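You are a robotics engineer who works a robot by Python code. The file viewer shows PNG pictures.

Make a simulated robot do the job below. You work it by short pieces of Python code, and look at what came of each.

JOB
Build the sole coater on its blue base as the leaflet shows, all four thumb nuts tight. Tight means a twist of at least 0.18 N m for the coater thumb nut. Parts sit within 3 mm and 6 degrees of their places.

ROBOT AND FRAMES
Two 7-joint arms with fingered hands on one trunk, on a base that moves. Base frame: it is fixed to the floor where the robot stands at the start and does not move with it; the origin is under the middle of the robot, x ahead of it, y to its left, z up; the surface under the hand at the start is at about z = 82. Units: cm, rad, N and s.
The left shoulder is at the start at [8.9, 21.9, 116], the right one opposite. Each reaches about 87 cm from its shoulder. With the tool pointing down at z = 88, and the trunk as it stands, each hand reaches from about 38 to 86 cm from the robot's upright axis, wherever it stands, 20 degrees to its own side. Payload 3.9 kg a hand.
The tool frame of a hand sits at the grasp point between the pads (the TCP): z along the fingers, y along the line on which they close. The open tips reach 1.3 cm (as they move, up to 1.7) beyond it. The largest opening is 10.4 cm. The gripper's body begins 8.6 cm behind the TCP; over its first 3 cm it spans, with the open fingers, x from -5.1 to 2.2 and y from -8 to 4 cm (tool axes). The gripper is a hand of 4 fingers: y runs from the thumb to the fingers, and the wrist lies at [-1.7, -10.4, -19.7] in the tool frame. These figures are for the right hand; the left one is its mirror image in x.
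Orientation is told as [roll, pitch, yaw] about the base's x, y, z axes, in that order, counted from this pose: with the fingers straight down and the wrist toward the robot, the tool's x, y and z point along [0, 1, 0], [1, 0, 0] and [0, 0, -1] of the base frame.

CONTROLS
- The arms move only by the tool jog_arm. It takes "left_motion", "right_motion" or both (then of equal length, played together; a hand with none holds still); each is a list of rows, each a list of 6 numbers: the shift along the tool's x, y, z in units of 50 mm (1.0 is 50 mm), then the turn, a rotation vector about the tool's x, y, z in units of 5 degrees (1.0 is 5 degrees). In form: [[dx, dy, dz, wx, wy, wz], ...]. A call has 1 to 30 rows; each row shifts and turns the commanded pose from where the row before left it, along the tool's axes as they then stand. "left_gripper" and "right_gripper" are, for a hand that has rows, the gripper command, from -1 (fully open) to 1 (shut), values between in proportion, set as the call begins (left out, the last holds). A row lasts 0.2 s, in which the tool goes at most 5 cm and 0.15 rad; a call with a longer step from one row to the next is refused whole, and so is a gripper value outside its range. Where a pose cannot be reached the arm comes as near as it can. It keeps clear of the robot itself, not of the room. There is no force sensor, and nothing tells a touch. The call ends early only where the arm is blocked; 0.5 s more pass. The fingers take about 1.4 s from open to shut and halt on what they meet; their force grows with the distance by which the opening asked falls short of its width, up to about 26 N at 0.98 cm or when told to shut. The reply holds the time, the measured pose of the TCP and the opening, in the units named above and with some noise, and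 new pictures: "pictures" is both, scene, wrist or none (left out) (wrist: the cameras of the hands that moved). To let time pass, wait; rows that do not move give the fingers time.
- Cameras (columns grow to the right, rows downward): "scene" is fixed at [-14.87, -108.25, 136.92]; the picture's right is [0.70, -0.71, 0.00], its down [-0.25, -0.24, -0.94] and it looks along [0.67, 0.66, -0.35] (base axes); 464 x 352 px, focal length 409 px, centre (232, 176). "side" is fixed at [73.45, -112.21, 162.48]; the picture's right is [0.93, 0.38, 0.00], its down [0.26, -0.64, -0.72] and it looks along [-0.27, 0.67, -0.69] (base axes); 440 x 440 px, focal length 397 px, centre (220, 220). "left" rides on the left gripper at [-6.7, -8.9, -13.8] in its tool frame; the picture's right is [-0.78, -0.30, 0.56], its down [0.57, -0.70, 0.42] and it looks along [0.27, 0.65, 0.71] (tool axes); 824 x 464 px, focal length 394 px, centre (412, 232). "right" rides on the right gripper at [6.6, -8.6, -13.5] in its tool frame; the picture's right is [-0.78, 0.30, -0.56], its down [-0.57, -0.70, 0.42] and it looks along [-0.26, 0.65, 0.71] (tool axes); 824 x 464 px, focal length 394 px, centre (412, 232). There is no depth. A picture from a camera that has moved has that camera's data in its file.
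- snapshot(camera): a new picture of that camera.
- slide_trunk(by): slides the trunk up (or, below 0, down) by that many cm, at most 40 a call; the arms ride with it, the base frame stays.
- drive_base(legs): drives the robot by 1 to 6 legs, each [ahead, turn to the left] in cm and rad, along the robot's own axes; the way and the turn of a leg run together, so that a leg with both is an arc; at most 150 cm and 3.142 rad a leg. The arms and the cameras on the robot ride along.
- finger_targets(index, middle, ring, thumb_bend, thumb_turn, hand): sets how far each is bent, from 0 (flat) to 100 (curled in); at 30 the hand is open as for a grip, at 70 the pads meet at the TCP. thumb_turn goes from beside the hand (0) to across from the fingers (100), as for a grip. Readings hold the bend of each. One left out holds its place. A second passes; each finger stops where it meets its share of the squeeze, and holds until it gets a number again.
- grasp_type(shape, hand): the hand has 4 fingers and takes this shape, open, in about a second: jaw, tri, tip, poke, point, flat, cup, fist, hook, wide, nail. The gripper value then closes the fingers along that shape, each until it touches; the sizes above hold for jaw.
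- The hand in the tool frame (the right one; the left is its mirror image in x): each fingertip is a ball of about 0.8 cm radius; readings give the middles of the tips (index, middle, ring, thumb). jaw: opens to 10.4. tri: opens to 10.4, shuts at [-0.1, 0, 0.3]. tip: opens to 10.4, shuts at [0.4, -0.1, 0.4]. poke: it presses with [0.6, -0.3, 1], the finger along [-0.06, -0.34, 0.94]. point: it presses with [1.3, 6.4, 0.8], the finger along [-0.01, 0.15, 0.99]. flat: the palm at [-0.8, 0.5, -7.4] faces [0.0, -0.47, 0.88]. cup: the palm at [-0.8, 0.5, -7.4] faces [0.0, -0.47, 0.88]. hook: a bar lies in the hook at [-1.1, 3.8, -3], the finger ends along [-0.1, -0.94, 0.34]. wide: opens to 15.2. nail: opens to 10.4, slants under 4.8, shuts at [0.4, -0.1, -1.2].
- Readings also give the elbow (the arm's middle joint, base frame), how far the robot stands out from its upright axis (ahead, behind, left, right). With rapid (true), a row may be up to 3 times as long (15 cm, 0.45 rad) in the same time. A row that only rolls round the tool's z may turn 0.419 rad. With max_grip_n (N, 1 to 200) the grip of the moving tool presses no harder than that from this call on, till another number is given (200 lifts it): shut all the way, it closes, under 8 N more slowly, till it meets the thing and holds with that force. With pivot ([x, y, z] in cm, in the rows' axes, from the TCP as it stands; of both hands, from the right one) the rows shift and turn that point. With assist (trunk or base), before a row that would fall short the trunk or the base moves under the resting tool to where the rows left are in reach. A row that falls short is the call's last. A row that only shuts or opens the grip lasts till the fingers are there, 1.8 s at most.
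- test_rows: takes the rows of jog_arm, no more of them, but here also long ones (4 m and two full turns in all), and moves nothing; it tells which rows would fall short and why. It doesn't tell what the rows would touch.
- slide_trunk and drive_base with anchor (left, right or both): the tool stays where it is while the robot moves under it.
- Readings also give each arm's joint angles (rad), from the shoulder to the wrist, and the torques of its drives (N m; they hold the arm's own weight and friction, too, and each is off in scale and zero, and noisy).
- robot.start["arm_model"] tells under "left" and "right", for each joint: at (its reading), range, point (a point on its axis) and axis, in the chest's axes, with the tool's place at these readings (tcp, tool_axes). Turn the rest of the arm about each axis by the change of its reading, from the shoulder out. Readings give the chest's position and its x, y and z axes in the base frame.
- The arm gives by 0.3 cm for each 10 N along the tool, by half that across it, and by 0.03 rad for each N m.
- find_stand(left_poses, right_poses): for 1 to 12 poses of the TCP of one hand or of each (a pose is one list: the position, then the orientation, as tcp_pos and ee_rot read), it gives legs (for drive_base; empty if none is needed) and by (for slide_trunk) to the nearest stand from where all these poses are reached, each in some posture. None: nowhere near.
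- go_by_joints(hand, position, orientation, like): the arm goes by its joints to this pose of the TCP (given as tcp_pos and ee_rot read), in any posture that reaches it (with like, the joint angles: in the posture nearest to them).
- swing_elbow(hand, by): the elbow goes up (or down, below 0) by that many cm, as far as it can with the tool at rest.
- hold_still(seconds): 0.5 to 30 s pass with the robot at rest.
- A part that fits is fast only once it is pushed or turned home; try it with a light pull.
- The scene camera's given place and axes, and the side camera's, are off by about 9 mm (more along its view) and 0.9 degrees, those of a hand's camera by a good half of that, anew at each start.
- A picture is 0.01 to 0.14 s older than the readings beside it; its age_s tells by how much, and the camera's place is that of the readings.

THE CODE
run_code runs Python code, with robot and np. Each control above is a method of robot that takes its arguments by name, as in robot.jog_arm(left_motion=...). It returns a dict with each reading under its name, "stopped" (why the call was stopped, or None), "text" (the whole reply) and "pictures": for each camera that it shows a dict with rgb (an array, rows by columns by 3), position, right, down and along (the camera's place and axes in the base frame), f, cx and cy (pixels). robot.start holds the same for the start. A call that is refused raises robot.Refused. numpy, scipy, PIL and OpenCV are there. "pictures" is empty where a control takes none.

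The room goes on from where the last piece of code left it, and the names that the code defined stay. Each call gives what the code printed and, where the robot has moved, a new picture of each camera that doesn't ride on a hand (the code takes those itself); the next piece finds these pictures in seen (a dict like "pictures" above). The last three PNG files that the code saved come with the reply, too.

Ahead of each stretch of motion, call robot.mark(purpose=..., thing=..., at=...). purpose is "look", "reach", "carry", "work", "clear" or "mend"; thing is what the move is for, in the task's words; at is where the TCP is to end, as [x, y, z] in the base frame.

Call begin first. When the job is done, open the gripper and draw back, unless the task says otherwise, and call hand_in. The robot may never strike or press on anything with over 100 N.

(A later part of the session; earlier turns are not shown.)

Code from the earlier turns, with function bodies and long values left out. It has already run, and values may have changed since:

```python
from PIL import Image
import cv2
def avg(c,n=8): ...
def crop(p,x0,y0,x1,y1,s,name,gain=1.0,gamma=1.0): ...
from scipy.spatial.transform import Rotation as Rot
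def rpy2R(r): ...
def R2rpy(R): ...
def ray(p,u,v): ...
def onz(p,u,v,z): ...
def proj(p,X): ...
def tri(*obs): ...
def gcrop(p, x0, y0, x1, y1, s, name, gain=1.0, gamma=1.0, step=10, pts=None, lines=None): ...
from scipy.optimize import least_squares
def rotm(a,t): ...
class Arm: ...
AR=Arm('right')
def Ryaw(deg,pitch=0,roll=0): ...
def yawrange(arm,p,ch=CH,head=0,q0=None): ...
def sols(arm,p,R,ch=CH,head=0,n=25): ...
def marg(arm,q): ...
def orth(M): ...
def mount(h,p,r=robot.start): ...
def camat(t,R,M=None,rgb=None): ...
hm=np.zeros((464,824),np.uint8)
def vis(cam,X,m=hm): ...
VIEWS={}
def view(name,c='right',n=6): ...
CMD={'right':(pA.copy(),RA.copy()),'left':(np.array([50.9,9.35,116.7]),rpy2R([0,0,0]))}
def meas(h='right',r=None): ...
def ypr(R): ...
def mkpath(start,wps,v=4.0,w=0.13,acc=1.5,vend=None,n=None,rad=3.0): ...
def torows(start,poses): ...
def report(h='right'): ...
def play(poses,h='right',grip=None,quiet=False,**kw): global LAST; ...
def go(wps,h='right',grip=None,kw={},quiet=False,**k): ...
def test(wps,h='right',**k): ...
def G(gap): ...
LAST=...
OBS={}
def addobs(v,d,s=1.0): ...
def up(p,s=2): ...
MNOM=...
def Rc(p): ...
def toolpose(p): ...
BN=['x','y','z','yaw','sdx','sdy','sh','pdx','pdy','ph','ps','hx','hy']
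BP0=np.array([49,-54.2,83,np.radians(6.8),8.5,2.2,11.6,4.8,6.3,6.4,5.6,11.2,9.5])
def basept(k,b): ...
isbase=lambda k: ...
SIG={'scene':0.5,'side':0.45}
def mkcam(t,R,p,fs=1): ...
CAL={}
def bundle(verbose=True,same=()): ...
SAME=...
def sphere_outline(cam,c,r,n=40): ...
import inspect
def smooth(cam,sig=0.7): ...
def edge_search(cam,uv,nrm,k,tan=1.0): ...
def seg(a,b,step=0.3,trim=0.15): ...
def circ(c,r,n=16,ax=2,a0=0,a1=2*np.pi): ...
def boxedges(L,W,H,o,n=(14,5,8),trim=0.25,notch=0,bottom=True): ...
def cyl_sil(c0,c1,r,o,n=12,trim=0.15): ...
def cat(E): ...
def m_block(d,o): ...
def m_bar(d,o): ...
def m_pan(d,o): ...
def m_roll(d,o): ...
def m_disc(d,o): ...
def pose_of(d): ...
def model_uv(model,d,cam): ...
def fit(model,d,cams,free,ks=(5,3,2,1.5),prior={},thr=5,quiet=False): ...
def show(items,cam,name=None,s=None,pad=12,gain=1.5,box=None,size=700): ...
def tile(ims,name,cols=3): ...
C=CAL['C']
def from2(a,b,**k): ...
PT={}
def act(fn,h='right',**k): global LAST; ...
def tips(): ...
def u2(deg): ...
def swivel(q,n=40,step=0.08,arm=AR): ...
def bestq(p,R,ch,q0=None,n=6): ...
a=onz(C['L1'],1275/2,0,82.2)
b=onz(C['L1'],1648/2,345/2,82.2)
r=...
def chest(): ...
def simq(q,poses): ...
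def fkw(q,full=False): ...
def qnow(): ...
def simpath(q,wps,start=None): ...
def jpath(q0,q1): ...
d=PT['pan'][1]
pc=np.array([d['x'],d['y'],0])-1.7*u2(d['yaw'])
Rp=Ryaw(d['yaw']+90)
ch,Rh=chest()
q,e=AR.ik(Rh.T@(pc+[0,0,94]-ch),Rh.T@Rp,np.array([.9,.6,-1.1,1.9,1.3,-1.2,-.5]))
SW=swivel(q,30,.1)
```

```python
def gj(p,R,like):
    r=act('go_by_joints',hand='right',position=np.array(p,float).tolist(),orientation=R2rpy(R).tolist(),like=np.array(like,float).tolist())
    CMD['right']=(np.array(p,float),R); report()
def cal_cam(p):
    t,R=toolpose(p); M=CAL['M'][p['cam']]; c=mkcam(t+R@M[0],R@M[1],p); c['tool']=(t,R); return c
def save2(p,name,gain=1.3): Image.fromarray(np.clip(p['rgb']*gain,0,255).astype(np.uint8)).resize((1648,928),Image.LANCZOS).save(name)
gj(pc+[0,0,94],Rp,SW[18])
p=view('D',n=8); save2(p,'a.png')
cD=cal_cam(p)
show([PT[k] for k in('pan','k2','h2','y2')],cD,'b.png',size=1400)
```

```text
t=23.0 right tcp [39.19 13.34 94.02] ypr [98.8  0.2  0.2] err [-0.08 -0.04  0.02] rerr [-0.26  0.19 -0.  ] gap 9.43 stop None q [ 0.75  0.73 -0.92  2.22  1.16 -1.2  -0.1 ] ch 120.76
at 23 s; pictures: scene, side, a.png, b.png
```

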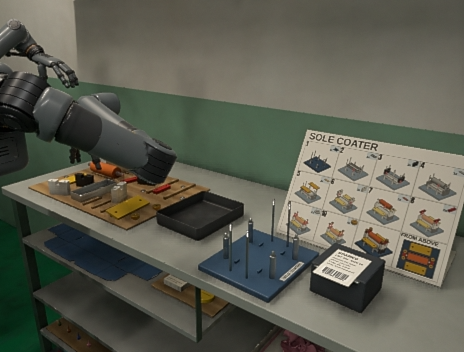

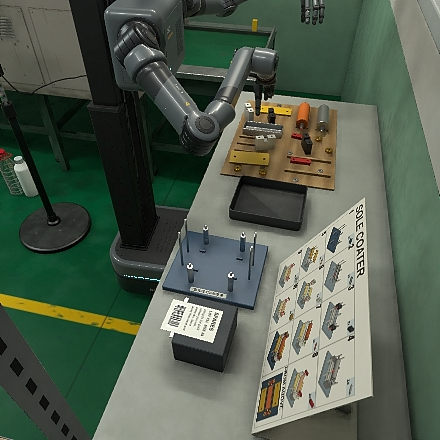

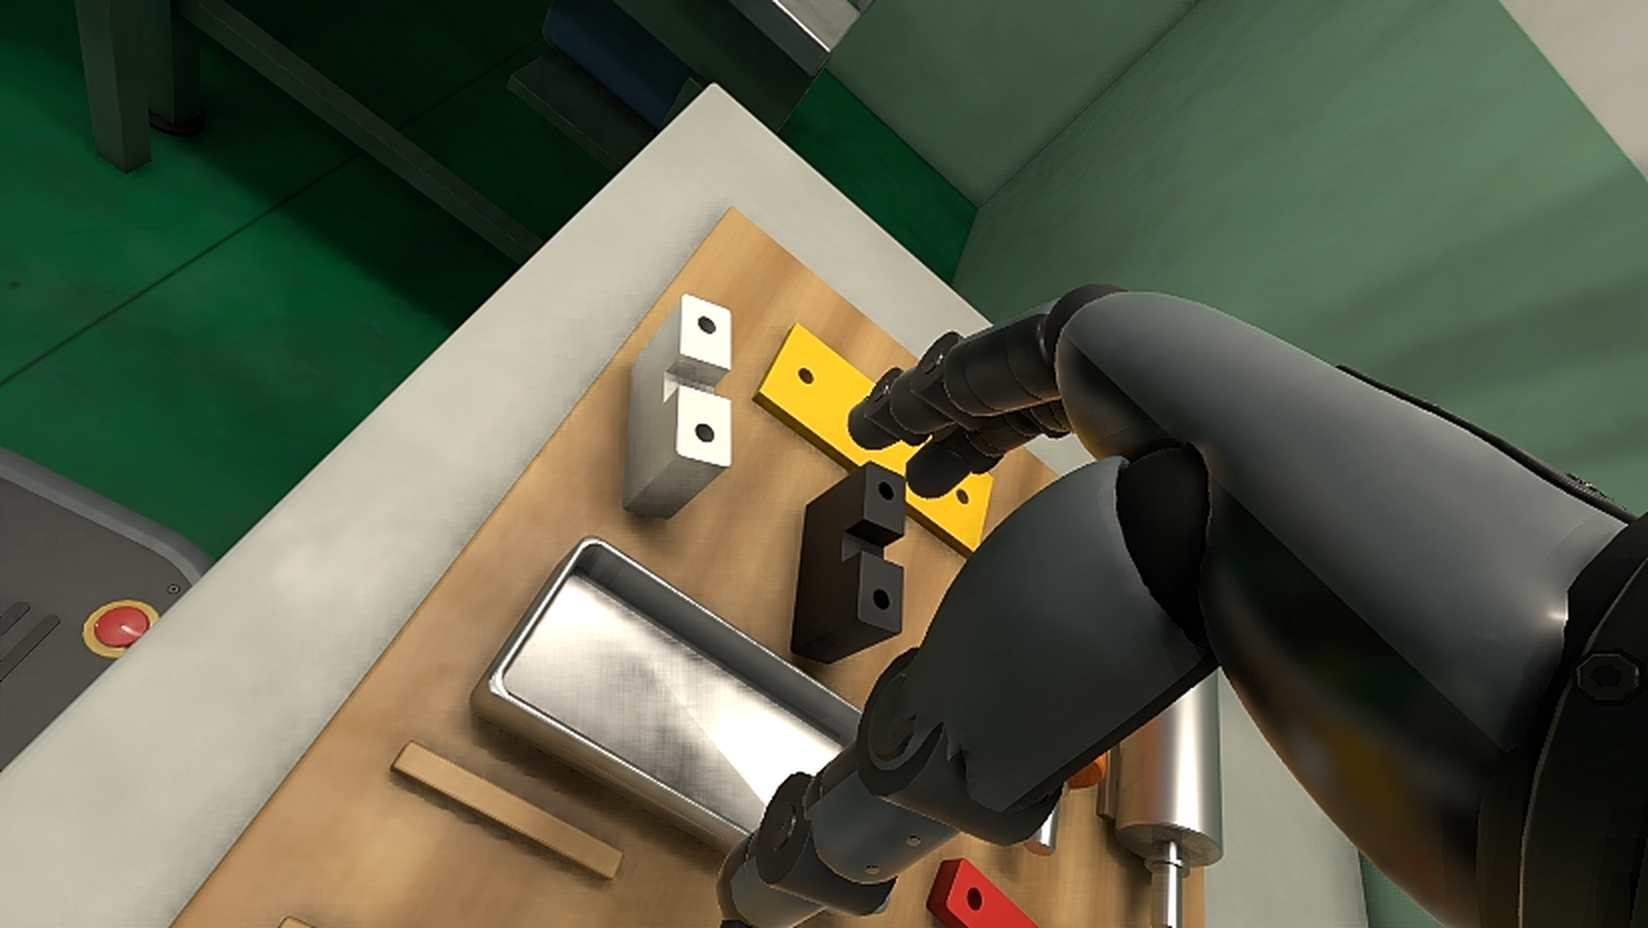

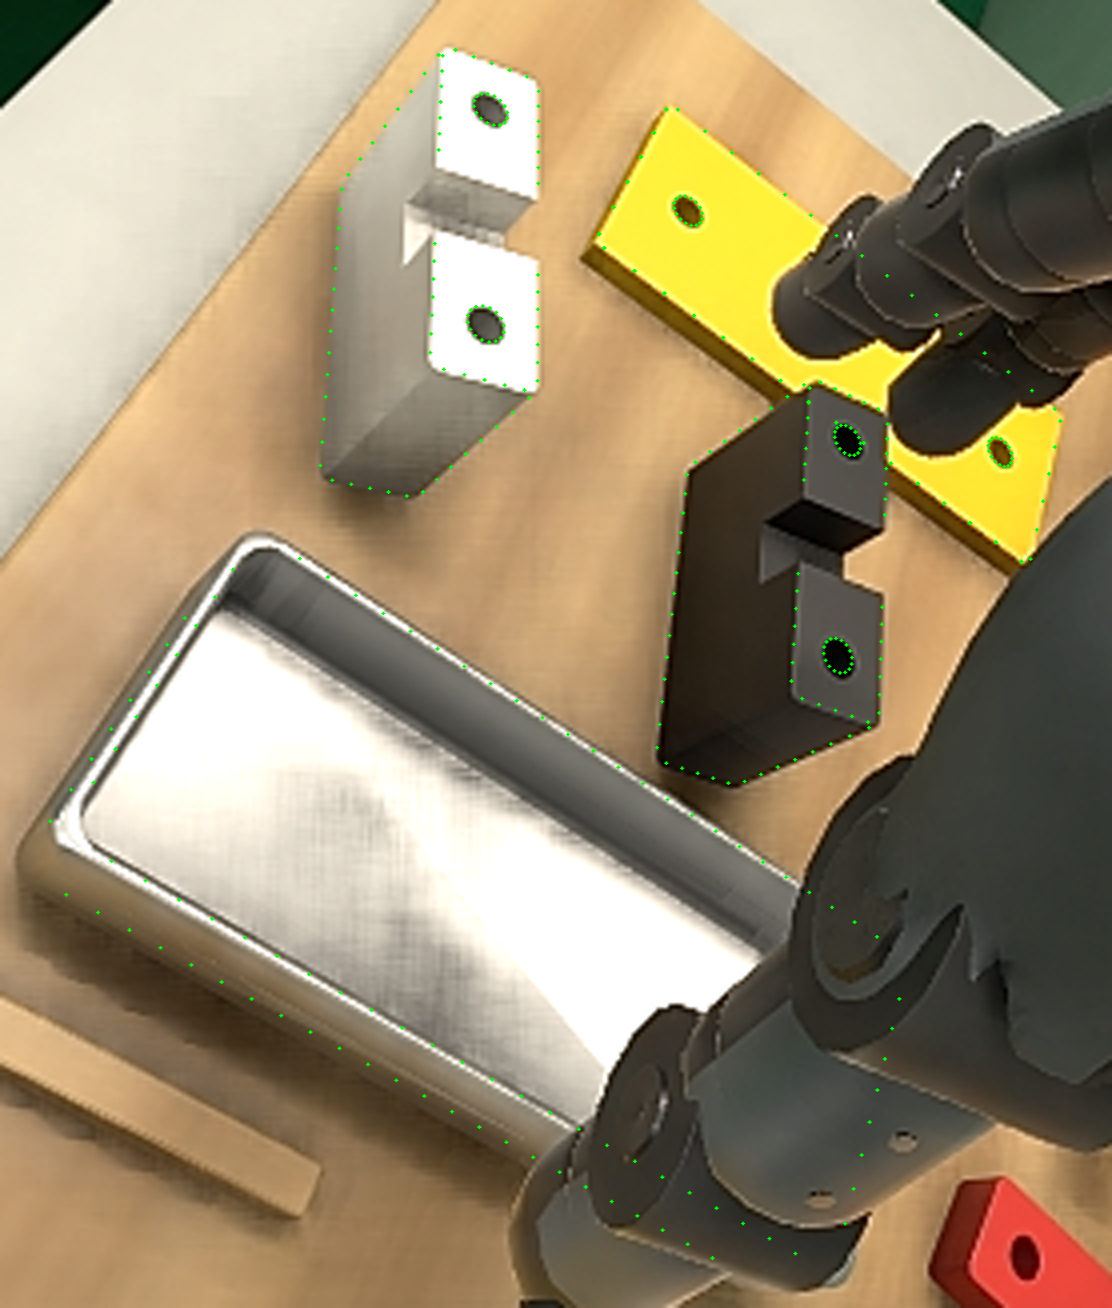

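```python
def holemeas(cam,Xc,r,k=2.5):
    Pm,Tm=circ(Xc,r,20); uv=proj(cam,Pm); T=proj(cam,Pm+.01*Tm)-uv; T/=np.linalg.norm(T,axis=1)[:,None]; n=np.stack([T[:,1],-T[:,0]],1)
    c=proj(cam,Xc); n*=np.sign(((uv-c)*n).sum(1))[:,None]; sh=np.zeros(2);gr=0
    for kk in(k,1.5,1.2):
        off,st=edge_search(cam,uv+sh+gr*n,n,kk,.3); w=np.minimum(st/20,1)*(st>4)
        for it in range(3):
            A=np.c_[n,np.ones(len(n))]; s=np.linalg.lstsq(A*w[:,None],off*w,rcond=None)[0]; e=off-A@s; w=np.minimum(st/20,1)*(st>4)/np.sqrt(1+(e/.3)**2)
        sh+=s[:2];gr+=s[2]
    return c+sh,sh,gr,np.sqrt(np.mean(e**2))
def addholes(v,names,cam=None):
    cam=cam or cal_cam(VIEWS[v])
    for k in names:
        uv,sh,gr,e=holemeas(cam,CAL['pts'][k],{'y':.4,'n':.3,'w':.32}.get(k[0],.33)); print(k,sh.round(1),round(gr,1),round(e,2),end='; ')
        if e<.5: OBS[k][v]=uv
    print()
addholes('D',['h2a','h2b','k2a','k2b','y2a','y2b','r2a'])
for v in('C','L1','L0'): addholes(v,[k for k in OBS if v in OBS[k] and k[0] in 'hkry'],CAL['C'][v])
src=inspect.getsource(bundle) if False else None
_old_same=SAME
def bundle(verbose=True,same=SAME):
    vs=sorted({v for o in OBS.values() for v in o}); hv=[v for v in vs if VIEWS[v]['cam'] in MNOM]; fv=[v for v in vs if v not in hv]
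    pts=[k for k,o in OBS.items() if not isbase(k) and len(o)>1]
    TP={v:toolpose(VIEWS[v]) for v in hv}
    X0=[CAL['pts'][k] if k in CAL.get('pts',{}) else tri(*[(VIEWS[v],*uv) for v,uv in OBS[k].items()])[0] for k in pts]
    x0=np.r_[np.zeros(12+6*len(vs)),CAL.get('base',BP0),np.ravel(X0)]
    for i,h in enumerate(['right','left']):
        x0[6*i:6*i+3]=CAL['M'][h][0]-MNOM[h][0]; x0[6*i+3:6*i+6]=Rot.from_matrix(MNOM[h][1].T@CAL['M'][h][1]).as_rotvec()
    def unpack(x):
        M={h:(MNOM[h][0]+x[6*i:6*i+3],MNOM[h][1]@Rot.from_rotvec(x[6*i+3:6*i+6]).as_matrix()) for i,h in enumerate(['right','left'])}
        C={};T={}
        for i,v in enumerate(vs):
            d=x[12+6*i:18+6*i];p=VIEWS[v];dR=Rot.from_rotvec(d[3:]).as_matrix()
            if v in hv:
                t,R=TP[v];t=t+d[:3];R=dR@R;m=M[p['cam']];C[v]=mkcam(t+R@m[0],R@m[1],p);T[v]=(t,R)
            else: C[v]=mkcam(p['position']+d[:3],dR@Rc(p),p)
        n=12+6*len(vs); b=x[n:n+len(BP0)]; X=dict(zip(pts,x[n+len(BP0):].reshape(-1,3)))
        for k in OBS:
            if isbase(k): X[k]=basept(k,b)
        return M,C,b,X,T
    idx={v:[k for k in OBS if v in OBS[k] and (isbase(k) or k in pts)] for v in vs}
    UV={v:np.array([OBS[k][v] for k in idx[v]]) for v in vs}
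    SG={v:np.array([SIG.get(v,0.2 if k[0] in 'hkry' else 0.35)*(2.5 if k[0]=='b' or k.startswith('leaf') else 1) for k in idx[v]])[:,None] for v in vs}
    def res(x):
        M,C,b,X,T=unpack(x); r=[x[0:3]/1.2,x[3:6]/.01,x[6:9]/.8,x[9:12]/.01]
        for i,v in enumerate(vs):
            d=x[12+6*i:18+6*i]; r+= [d[:3]/.05,d[3:]/.001] if v in hv else [d[:3]/1.2,d[3:]/.016]
        for g in same:
            z=np.array([X[k][2] for k in g if k in X]); r.append((z-z.mean())/.015)
        r.append([(np.linalg.norm(X[k+'a']-X[k+'b'])-2*b[5])/.01 for k in('h1','h2','k1','k2','r1','r2')]+[(np.linalg.norm(X[k+'a']-X[k+'b'])-2*b[7])/.01 for k in('y1','y2')])
        for v in vs:
            e=((proj(C[v],np.array([X[k] for k in idx[v]]))-UV[v])/SG[v]).ravel()
            r.append(np.sign(e)*np.sqrt(8*(np.sqrt(1+e*e/4)-1)))
        return np.concatenate(r)
    s=least_squares(res,x0,x_scale='jac',max_nfev=15)
    M,C,b,X,T=unpack(s.x); CAL.update(M=M,C=C,base=b,pts=X,T=T)
    sd=np.sqrt(np.diag(np.linalg.inv(s.jac.T@s.jac)))
    if verbose:
        print('cost',2*s.cost,len(s.fun)-len(s.x))
        print('R',s.x[:3],np.degrees(s.x[3:6]),'sd',sd[:3],np.degrees(sd[3:6]));print('L',s.x[6:9],np.degrees(s.x[9:12]))
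        for i,v in enumerate(vs):
            e=proj(C[v],np.array([X[k] for k in idx[v]]))-UV[v]; n=np.linalg.norm(e,axis=1)
            print(v,s.x[12+6*i:15+6*i].round(2),np.degrees(s.x[15+6*i:18+6*i]).round(2),'rms %.2f'%np.sqrt((n**2).mean()),[(k,e[j].round(1).tolist()) for j,k in enumerate(idx[v]) if n[j]>1.1])
        n=12+6*len(vs); print({k:(round(float(v),3),round(float(s_),3)) for k,v,s_ in zip(BN,b,sd[n:])})
bundle()
C=CAL['C'];X=CAL['pts']
print({k:X[k].round(2).tolist() for k in('h2a','k2a','r2a','y2a','w1','n1')})
```

```text
h2a [-0.1  0.8] 0.4 0.1; h2b [-0.3  0.6] 0.4 0.14; k2a [-0.1  0.8] 0.3 0.15; k2b [-0.   0.8] 0.2 0.21; y2a [-0.1  0.3] -0.0 0.13; y2b [0.1 0.4] -0.1 0.09; r2a [0.3 1.2] 0.3 0.13; 
y1a [0.1 0.2] 0.2 0.17; y1b [ 0.3 -0.1] 0.2 0.21; r1a [ 0.1 -0.2] 0.1 0.13; r1b [0.1 0.1] 0.0 0.11; r2a [0.  0.1] -0.1 0.06; r2b [0.2 0.3] -0.0 0.08; h1a [ 0.2 -0. ] 0.3 0.14; h1b [ 0.2 -0.1] 0.2 0.1; k1b [0.1 0. ] 0.0 0.12; k1a [0.1 0.3] 0.0 0.11; k2b [-0.   0.2] 0.0 0.12; k2a [-0.2  0.1] 0.0 0.12; h2a [0.2 0.3] 0.3 0.12; y2b [ 0. -0.] -0.0 0.11; 
y1a [-0.  -0.1] -0.2 0.23; y1b [-0.2 -0.1] -0.3 0.09; r1a [-0.4  0.4] 0.0 0.1; r1b [-0.1  0.1] 0.1 0.07; r2a [-0.   0.1] -0.1 0.12; r2b [-0.1 -0. ] -0.1 0.11; h1a [-0.2  0.2] -0.1 0.07; h1b [-0.2  0.2] -0.0 0.1; k1b [-0.2  0.2] -0.2 0.08; k1a [-0.1  0. ] -0.1 0.06; k2b [0.1 0.2] 0.1 0.1; k2a [0.2 0.1] -0.1 0.1; h2a [-0.2  0.1] 0.1 0.11; y2b [0.  0.1] -0.0 0.09; h2b [-0.1 -0. ] 0.3 0.12; y2a [0.2 0.3] 0.1 0.13; 
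y1b [0.2 0.3] 0.0 0.19; r1a [-0.3  0.4] 0.2 0.11; r1b [-0.1  0.4] 0.1 0.1; r2a [0.1 0.5] 0.1 0.08; r2b [0.2 0.2] 0.1 0.1; h1b [-0.3  0.5] 0.3 0.07; k1b [-0.   0.5] 0.1 0.07; k1a [0.3 0.5] 0.1 0.09; 
cost 105.05539181314228 276
R [ 0.99  -1.332 -0.836] [ 0.338  0.309 -0.482] sd [0.058 0.058 0.174] [0.079 0.066 0.061]
L [0.087 0.363 0.021] [ 0.029 -0.987 -0.237]
A [-0.03  0.05 -0.  ] [-0.01 -0.03 -0.01] rms 0.24 []
B [ 0.02 -0.04  0.  ] [-0.06  0.06  0.  ] rms 0.41 [('s4t', [0.8, -0.9])]
C [-0.03 -0.04 -0.01] [-0.03  0.03  0.02] rms 0.14 []
D [ 0.01  0.03 -0.02] [ 0.01  0.01 -0.01] rms 0.05 []
L0 [-0.01 -0.01 -0.01] [-0.01  0.01 -0.03] rms 0.26 []
L1 [ 0.01 -0.01  0.02] [-0.02 -0.01  0.03] rms 0.23 []
R0 [0.03 0.02 0.03] [ 0.04 -0.03 -0.01] rms 0.30 []
scene [-0.95  0.16 -0.5 ] [-0.2  -0.26  0.64] rms 0.51 [('bA', [-0.4, -1.4])]
side [ 0.74 -0.57  0.04] [-0.16 -0.14 -0.35] rms 0.33 []
{'x': (49.499, 0.056), 'y': (-52.451, 0.067), 'z': (83.631, 0.173), 'yaw': (0.121, 0.002), 'sdx': (8.723, 0.019), 'sdy': (2.305, 0.005), 'sh': (11.827, 0.046), 'pdx': (5.017, 0.009), 'pdy': (6.627, 0.016), 'ph': (6.626, 0.038), 'ps': (5.499, 0.038), 'hx': (11.359, 0.045), 'hy': (9.891, 0.039)}
{'h2a': [33.9, 19.69, 87.61], 'k2a': [42.58, 19.83, 87.32], 'r2a': [52.81, 15.06, 84.02], 'y2a': [35.72, 29.67, 83.61], 'w1': [53.83, 4.49, 83.04], 'n1': [40.21, -12.14, 84.24]}
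at 23 s; pictures: none, as the robot has not moved
```

```python
ims=[]
for v in('C','D','B'):
    p=VIEWS[v]; cam=camat(np.zeros(3),np.eye(3),CAL['M']['right'])
    L=[sphere_outline(cam,np.array(c),0.75) for c in p['read']['right_fingertips'][:2]]
    ims.append(gcrop(p,410,190,490,275,6,None,2.2,0.8,0,lines=L))
tile(ims,'a.png')
def m_base(d,o):
    E=[]
    for a in(1,-1):
        for b in(1,-1):
            E+=cyl_sil((a*d['sdx'],b*d['sdy'],d.get('s0',0.3)),(a*d['sdx'],b*d['sdy'],d['sh']-.1),d['sr'],o,24)
            if d.get('posts',1):
                E+=cyl_sil((a*d['pdx'],b*d['pdy'],0.2),(a*d['pdx'],b*d['pdy'],d['ps']-.1),d['pr'],o,12)
                E+=cyl_sil((a*d['pdx'],b*d['pdy'],d['ps']+.1),(a*d['pdx'],b*d['pdy'],d['ph']-.1),d['nr'],o,4,.05)
            if d.get('lugs',1):
                c=np.array([a*d['lx'],b*d['ly'],d['lh']]); E+=[(p+c,t,v) for p,t,v in boxedges(d['ll'],d['lw'],d['lh'],o-c,n=(6,2,0),trim=.1)]
    if d.get('rim',1):
        for s in(1,-1):
            E.append((*seg((-d['hx'],s*d['hy'],-.04),(d['hx'],s*d['hy'],-.04),30,.6),s*o[1]<d['hy']))
            E.append((*seg((s*d['hx'],-d['hy'],-.04),(s*d['hx'],d['hy'],-.04),30,.6),s*o[0]<d['hx']))
    return cat(E)
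b=CAL['base']; BD_=dict(zip(BN,map(float,b))); BD_['yaw']=np.degrees(b[3]); BD_.update(sr=.29,pr=.7,nr=.32,lx=4.7,ly=3.25,lh=.4,ll=1.6,lw=.4)
l1=onz(C['B'],139.7,348.8,b[2]+.4);l2=onz(C['B'],237.6,352.5,b[2]+.4);l3=onz(C['B'],168.3,208.3,b[2]+.4);l4=onz(C['B'],251,231.3,b[2]+.4)
t,R=pose_of(BD_); print([(R.T@(l-t)).round(2) for l in(l1,l2,l3,l4)])
BD_['lx']=abs((R.T@(l1-t))[0]);BD_['ly']=abs((R.T@(l1-t))[1])
for v in 'AB': C[v]['mask']=cv2.dilate(hm,np.ones((9,9)))
BD_=fit(m_base,BD_,[C['A'],C['B']],['x','y','z','yaw','sdx','sdy','sr','pdx','pdy','pr','nr','lx','ly','lh','ll','lw','hx','hy'],ks=(2.5,2,1.5),thr=3)
show([(m_base,BD_)],C['B'],'b.png',size=1400,gain=1.6)
```

```text
[array([-4.99,  3.21,  0.4 ]), array([-5.  , -3.33,  0.4 ]), array([5.12, 3.19, 0.4 ]), array([ 5.06, -3.33,  0.4 ])]
x=49.45(0.01) y=-52.42(0.01) z=83.55(0.03) yaw=6.98(0.02) sdx=8.69(0.01) sdy=2.30(0.00) sr=0.29(0.00) pdx=5.00(0.01) pdy=6.60(0.01) pr=0.69(0.00) nr=0.35(0.00) lx=5.01(0.01) ly=3.24(0.00) lh=0.71(0.02) ll=1.48(0.02) lw=0.40(0.01) hx=11.47(0.01) hy=10.00(0.01) n [148, 466] rms 0.20
at 23 s; pictures: a.png, b.png
```

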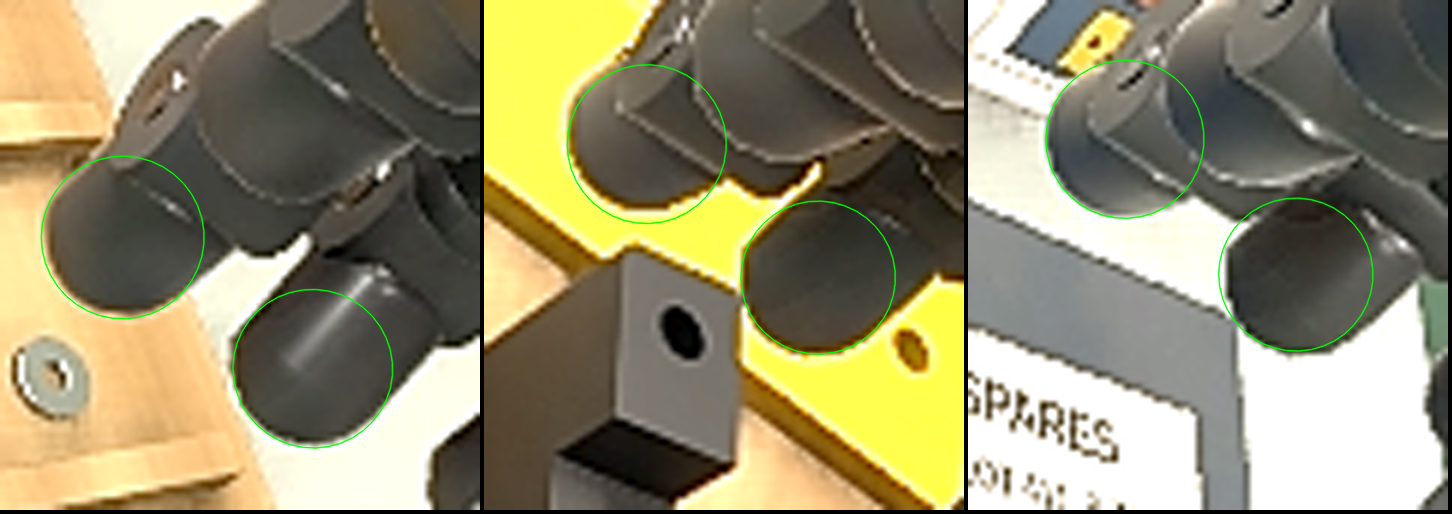

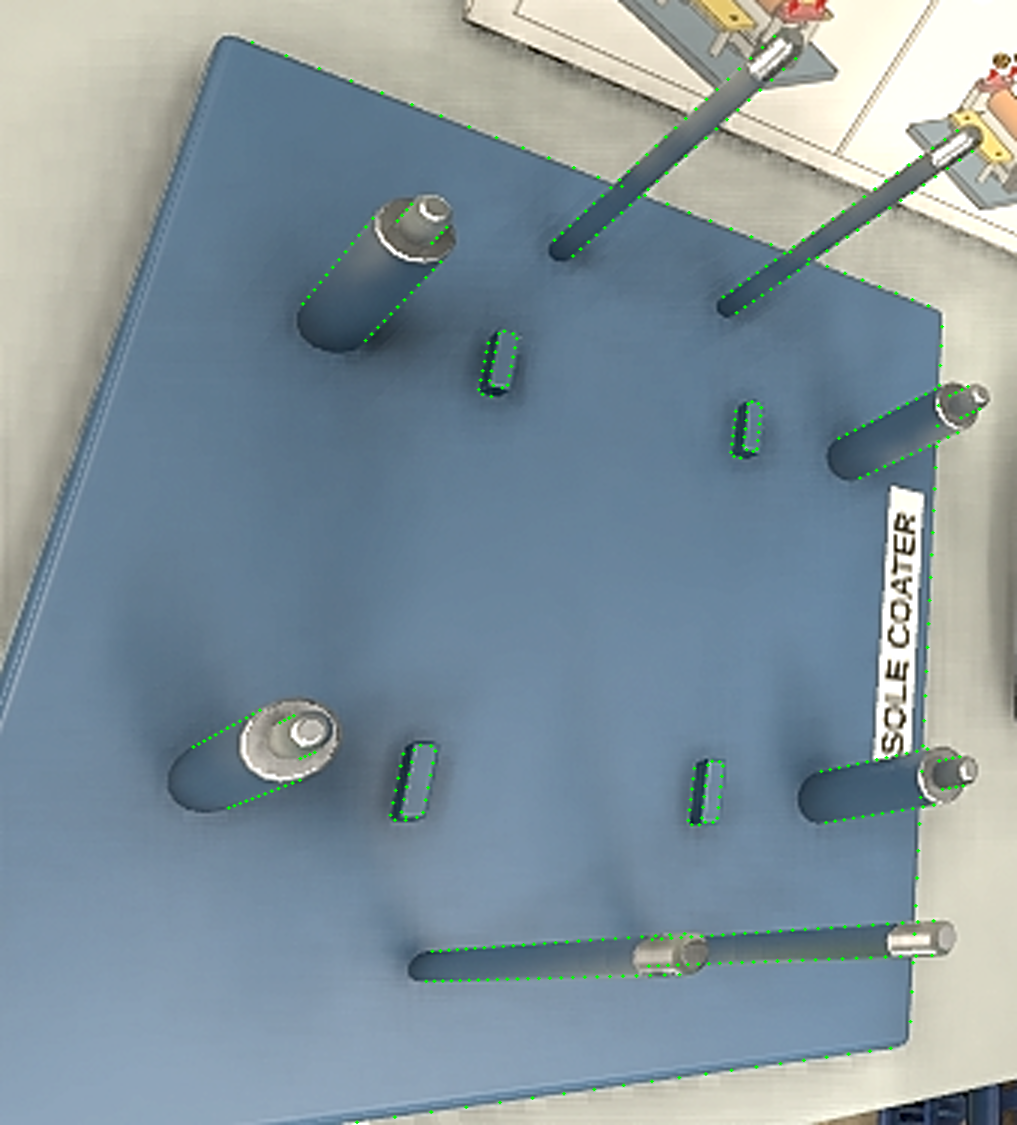

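```python
BD_.update(sdx=8.7,sdy=2.3,sr=.295,pdx=5,pdy=6.6,pr=.7,nr=.35,lx=5,ly=3.25,lh=.65,ll=1.5,lw=.4,hx=11.48,hy=9.99,sh=11.8,ps=5.5,ph=6.6)
BD_=fit(m_base,BD_,[C['A'],C['B']],['x','y','z','yaw'],ks=(1.5,1.2),thr=3)
C['D']['mask']=cv2.dilate(hm,np.ones((9,9)))
for k,(m,d) in PT.items():
    d['z']+=0.14
    if k in('y1','y2'): d.update(L=13.2,W=5.2,H=.7,S=10,r=.4)
    if k in('ro','rs'): d.update(L=13.2,R=2.15,A=20.3,r=.48)
    if k[0] in 'hkr' and k[1] in '12': d.update(L=6.8,W=2.0,S=4.6,r=.34,H={'h':4.76,'k':4.46,'r':1.12}[k[0]])
    if k[0]=='n': d.update(R=1.27,H=.8,r=.29)
    if k[0]=='w': d.update(R=.9,H=.2,r=.32)
    if k=='pan': d.update(W=5.66,L=14.3,H=2.4)
    print(k,end=' ');PT[k]=(m,fit(m,d,[C['C'],C['L1'],C['D']],['x','y','z']+(['yaw'] if 'yaw' in d else [])+(['rx','ry'] if k=='y1' else [])+(['W','L','H'] if k=='pan' else []),ks=(2,1.5,1.2),prior=dict(z=.05)))
d=PT['pan'][1]; pc=np.array([d['x'],d['y'],0])-1.7*u2(d['yaw']); Rp=Ryaw(d['yaw']+90)
robot.mark(purpose="reach",thing="pan",at=(pc+[0,0,84.8]).tolist())
go([(pc+[0,0,89],Rp,1.5),(pc+[0,0,84.8],Rp,1.2)],grip=G(7.2))
print(tips(),LAST['right_bend'])
p=view('E',n=4); save2(p,'a.png')
gcrop(avg('left',4),540,120,824,330,5,'b.png',1.3,step=0)
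```

```text
x=49.46(0.00) y=-52.44(0.00) z=83.54(0.01) yaw=6.98(0.02) n [146, 459] rms 0.20
pan x=40.94(0.01) y=13.59(0.00) z=85.21(0.01) yaw=8.78(0.06) W=5.53(0.01) L=14.19(0.02) H=2.39(0.02) n [88, 81, 52] rms 0.23
h1 x=44.62(0.01) y=3.94(0.01) z=87.62(0.01) yaw=32.26(0.12) n [99, 104, 0] rms 0.17
h2 x=32.61(0.00) y=21.60(0.00) z=87.61(0.00) yaw=123.88(0.08) n [55, 103, 105] rms 0.19
k1 x=58.40(0.01) y=8.91(0.01) z=87.30(0.01) yaw=116.97(0.14) n [101, 105, 0] rms 0.21
k2 x=41.63(0.00) y=21.94(0.01) z=87.31(0.01) yaw=114.28(0.09) n [90, 99, 91] rms 0.22
r1 x=58.54(0.01) y=0.20(0.01) z=83.99(0.01) yaw=9.10(0.16) n [97, 80, 0] rms 0.16
r2 x=55.12(0.01) y=14.96(0.01) z=84.00(0.01) yaw=-2.48(0.14) n [92, 95, 41] rms 0.16
y1 x=42.11(0.00) y=-5.56(0.00) z=84.32(0.01) yaw=12.37(0.05) rx=13.77(0.21) ry=-0.99(0.09) n [98, 90, 0] rms 0.15
y2 x=40.67(0.01) y=30.49(0.00) z=83.59(0.01) yaw=9.37(0.05) n [44, 92, 58] rms 0.17
ro x=52.67(0.01) y=27.84(0.01) z=84.99(0.01) yaw=98.98(0.07) n [86, 88, 12] rms 0.29
rs x=60.16(0.01) y=29.03(0.01) z=85.08(0.01) yaw=98.84(0.09) n [92, 96, 41] rms 0.25
n1 x=40.29(0.01) y=-12.17(0.01) z=84.14(0.01) n [44, 54, 0] rms 0.31
n2 x=48.62(0.01) y=-10.93(0.01) z=84.17(0.01) n [59, 62, 0] rms 0.28
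n3 x=66.37(0.01) y=9.78(0.01) z=84.19(0.01) n [62, 63, 0] rms 0.23
n4 x=61.46(0.01) y=15.72(0.01) z=84.20(0.01) n [55, 63, 0] rms 0.25
w1 x=53.88(0.01) y=4.47(0.01) z=83.09(0.02) n [44, 46, 0] rms 0.32
w2 x=65.86(0.02) y=-2.10(0.01) z=83.07(0.02) n [43, 42, 0] rms 0.26
w3 x=59.51(0.01) y=-9.81(0.01) z=83.09(0.02) n [48, 40, 0] rms 0.28
w4 x=40.99(0.01) y=35.90(0.02) z=83.02(0.05) n [0, 41, 0] rms 0.30
t=25.3 right tcp [39.25 13.41 84.82] ypr [98.7  0.1  0.2] err [-0.01  0.08  0.02] rerr [-0.15  0.21 -0.06] gap 7.4 stop None q [ 0.64  0.69 -1.05  2.09  1.02 -1.05 -0.21] ch 120.76
[[ 1.1   4.28  0.44]
 [-1.06  4.33  0.4 ]
 [-3.02 -0.73 -5.42]
 [-0.02 -4.55  0.25]] [42.0, 42.0, 95.0, 41.0, 99.0]
at 25 s; pictures: scene, side, a.png, b.png
```

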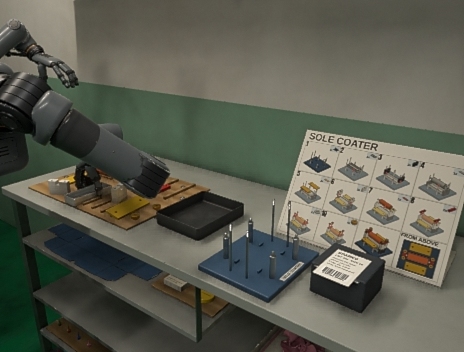

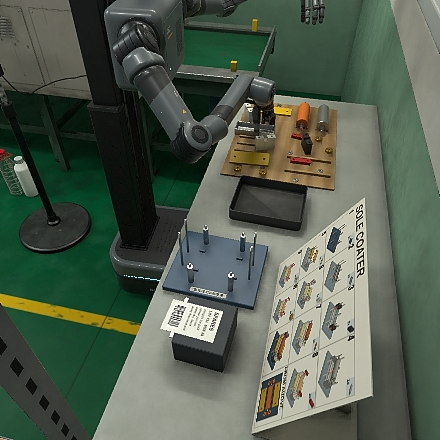

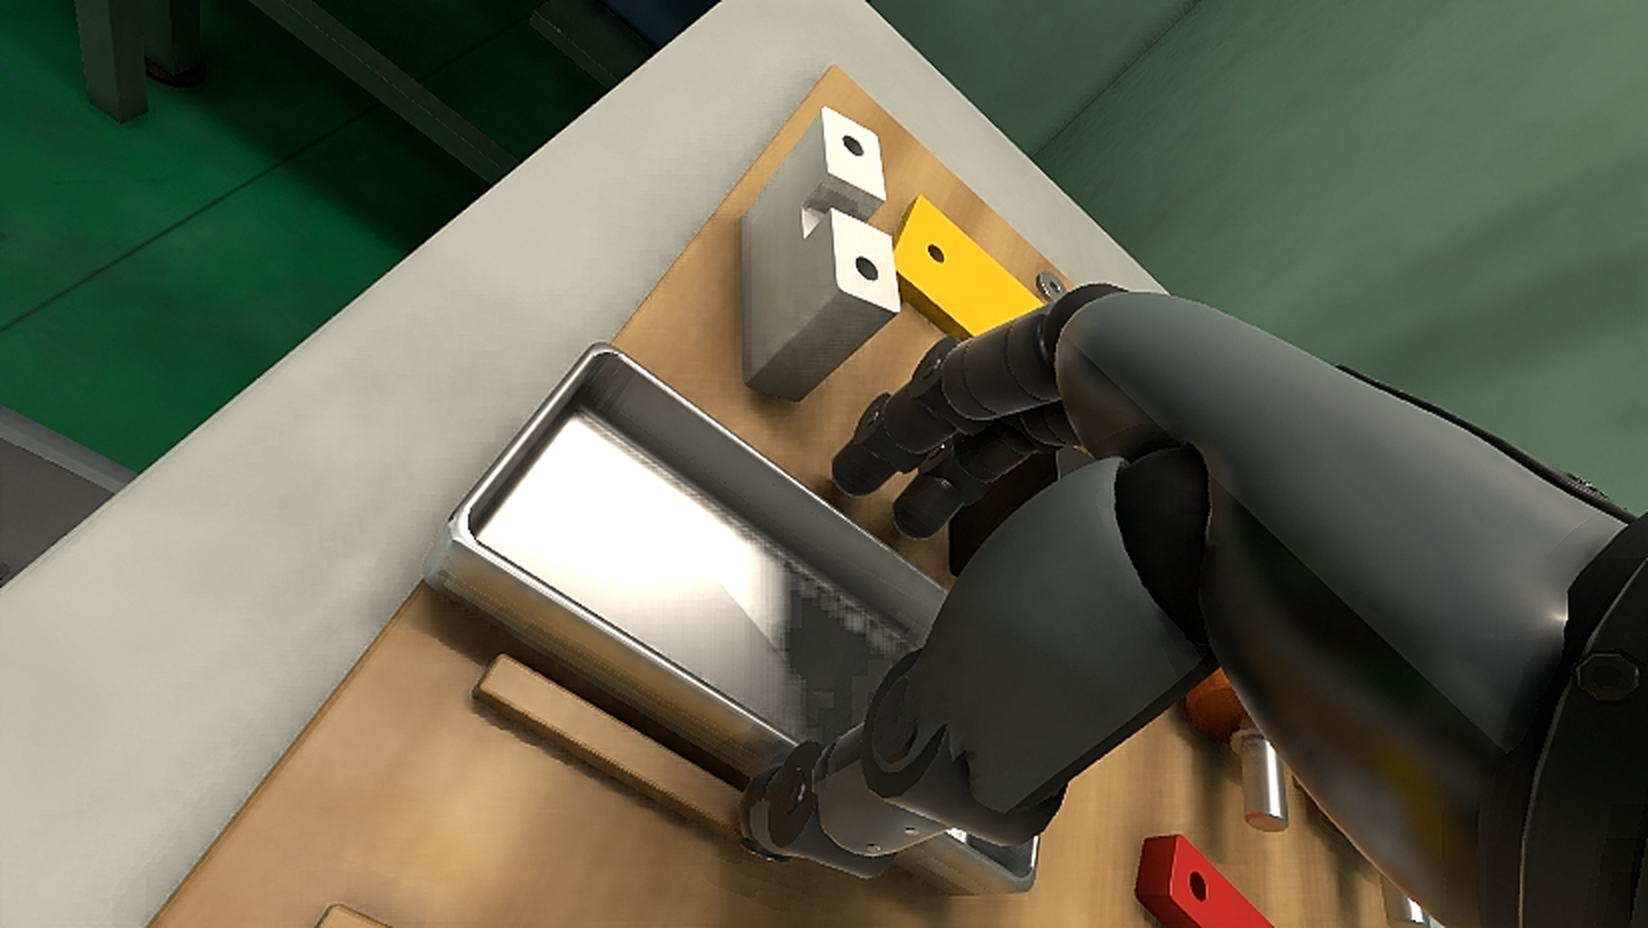

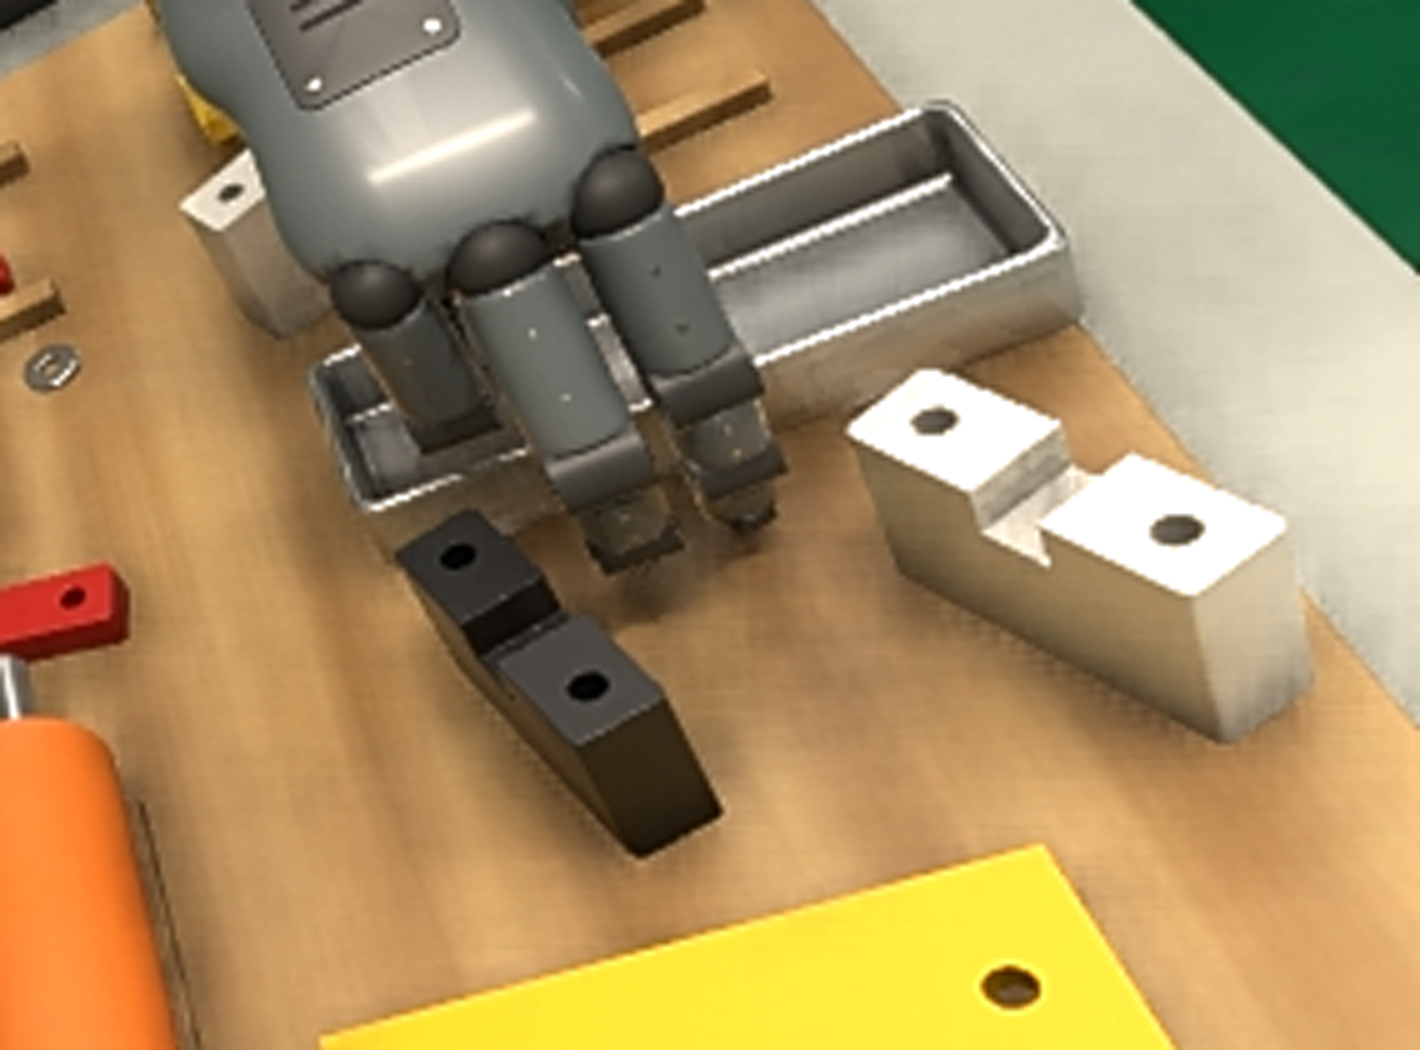

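```python
def grip(g,force=None,n=1):
    kw={} if force is None else dict(max_grip_n=force)
    play([CMD['right']]*n,grip=g,**kw); print(' tips',tips().tolist(),LAST['right_bend'])
grip(1,15)
p=view('F',n=4); cF=cal_cam(p); cE=cal_cam(VIEWS['E'])
tile([show([PT['pan']],c,box=(190,150,540,464),s=2,gain=1.2) for c in(cE,cF)],'a.png')
```

```text
t=27.2 right tcp [39.49 13.4  84.83] ypr [98.7  0.1  0.2] err [0.23 0.07 0.03] rerr [-0.15  0.21 -0.06] gap 5.28 stop None q [ 0.64  0.69 -1.05  2.09  1.02 -1.05 -0.21] ch 120.76
 tips [[0.94, 2.36, 0.37], [-1.1, 2.4, 0.38], [-2.97, -0.71, -5.59], [-0.02, -4.55, 0.25]] [57.0, 57.0, 96.0, 43.0, 99.0]
at 27 s; pictures: scene, side, a.png
```

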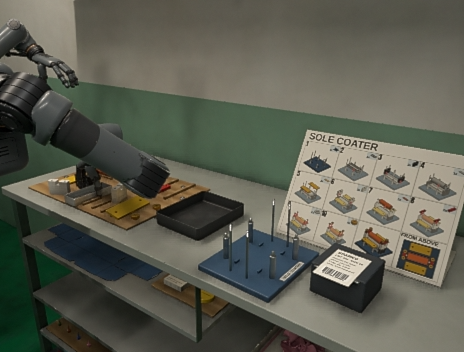

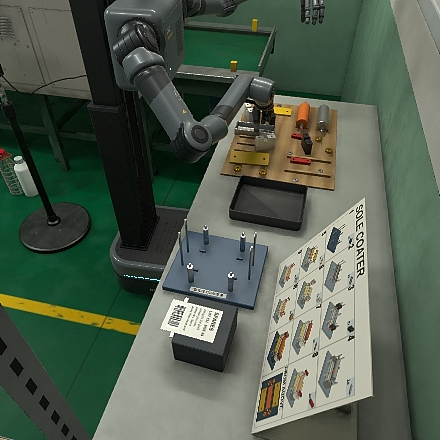

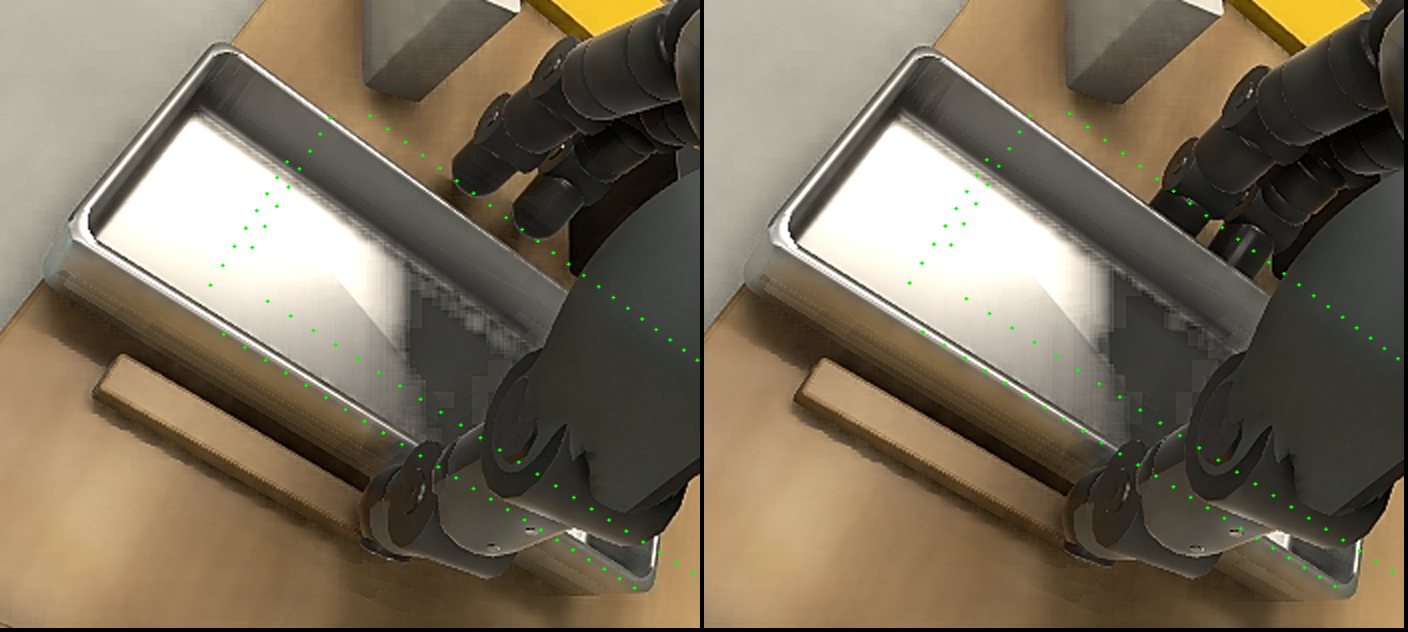

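```python
p=view('L2','left',6); cL=cal_cam(p)
show([PT[k] for k in PT],cL,'a.png',box=(460,60,824,440),s=3,gain=1.2)
show([PT[k] for k in('pan','h2','k2','y2','w4','r2')],cE,'b.png',box=(190,30,700,464),s=3,gain=1.2)
print(PT['pan'][1]); print([np.round(x[0],2) for x in mkpath((pc+[0,0,94],Rp),[(pc+[0,0,89],Rp,1.5),(pc+[0,0,84.8],Rp,1.2)])])
```

```text
{'x': 40.93761773465282, 'y': 13.593614466954996, 'z': 85.2135670324092, 'yaw': 8.78320030923237, 'L': 14.193089015746867, 'W': 5.527986917423679, 'H': 2.387125049796142}
[array([39.26, 13.33, 92.86]), array([39.26, 13.33, 91.53]), array([39.26, 13.33, 90.21]), array([39.26, 13.33, 88.93]), array([39.26, 13.33, 87.86]), array([39.26, 13.33, 86.8 ]), array([39.26, 13.33, 85.74]), array([39.26, 13.33, 84.8 ])]
at 27 s; pictures: a.png, b.png
```

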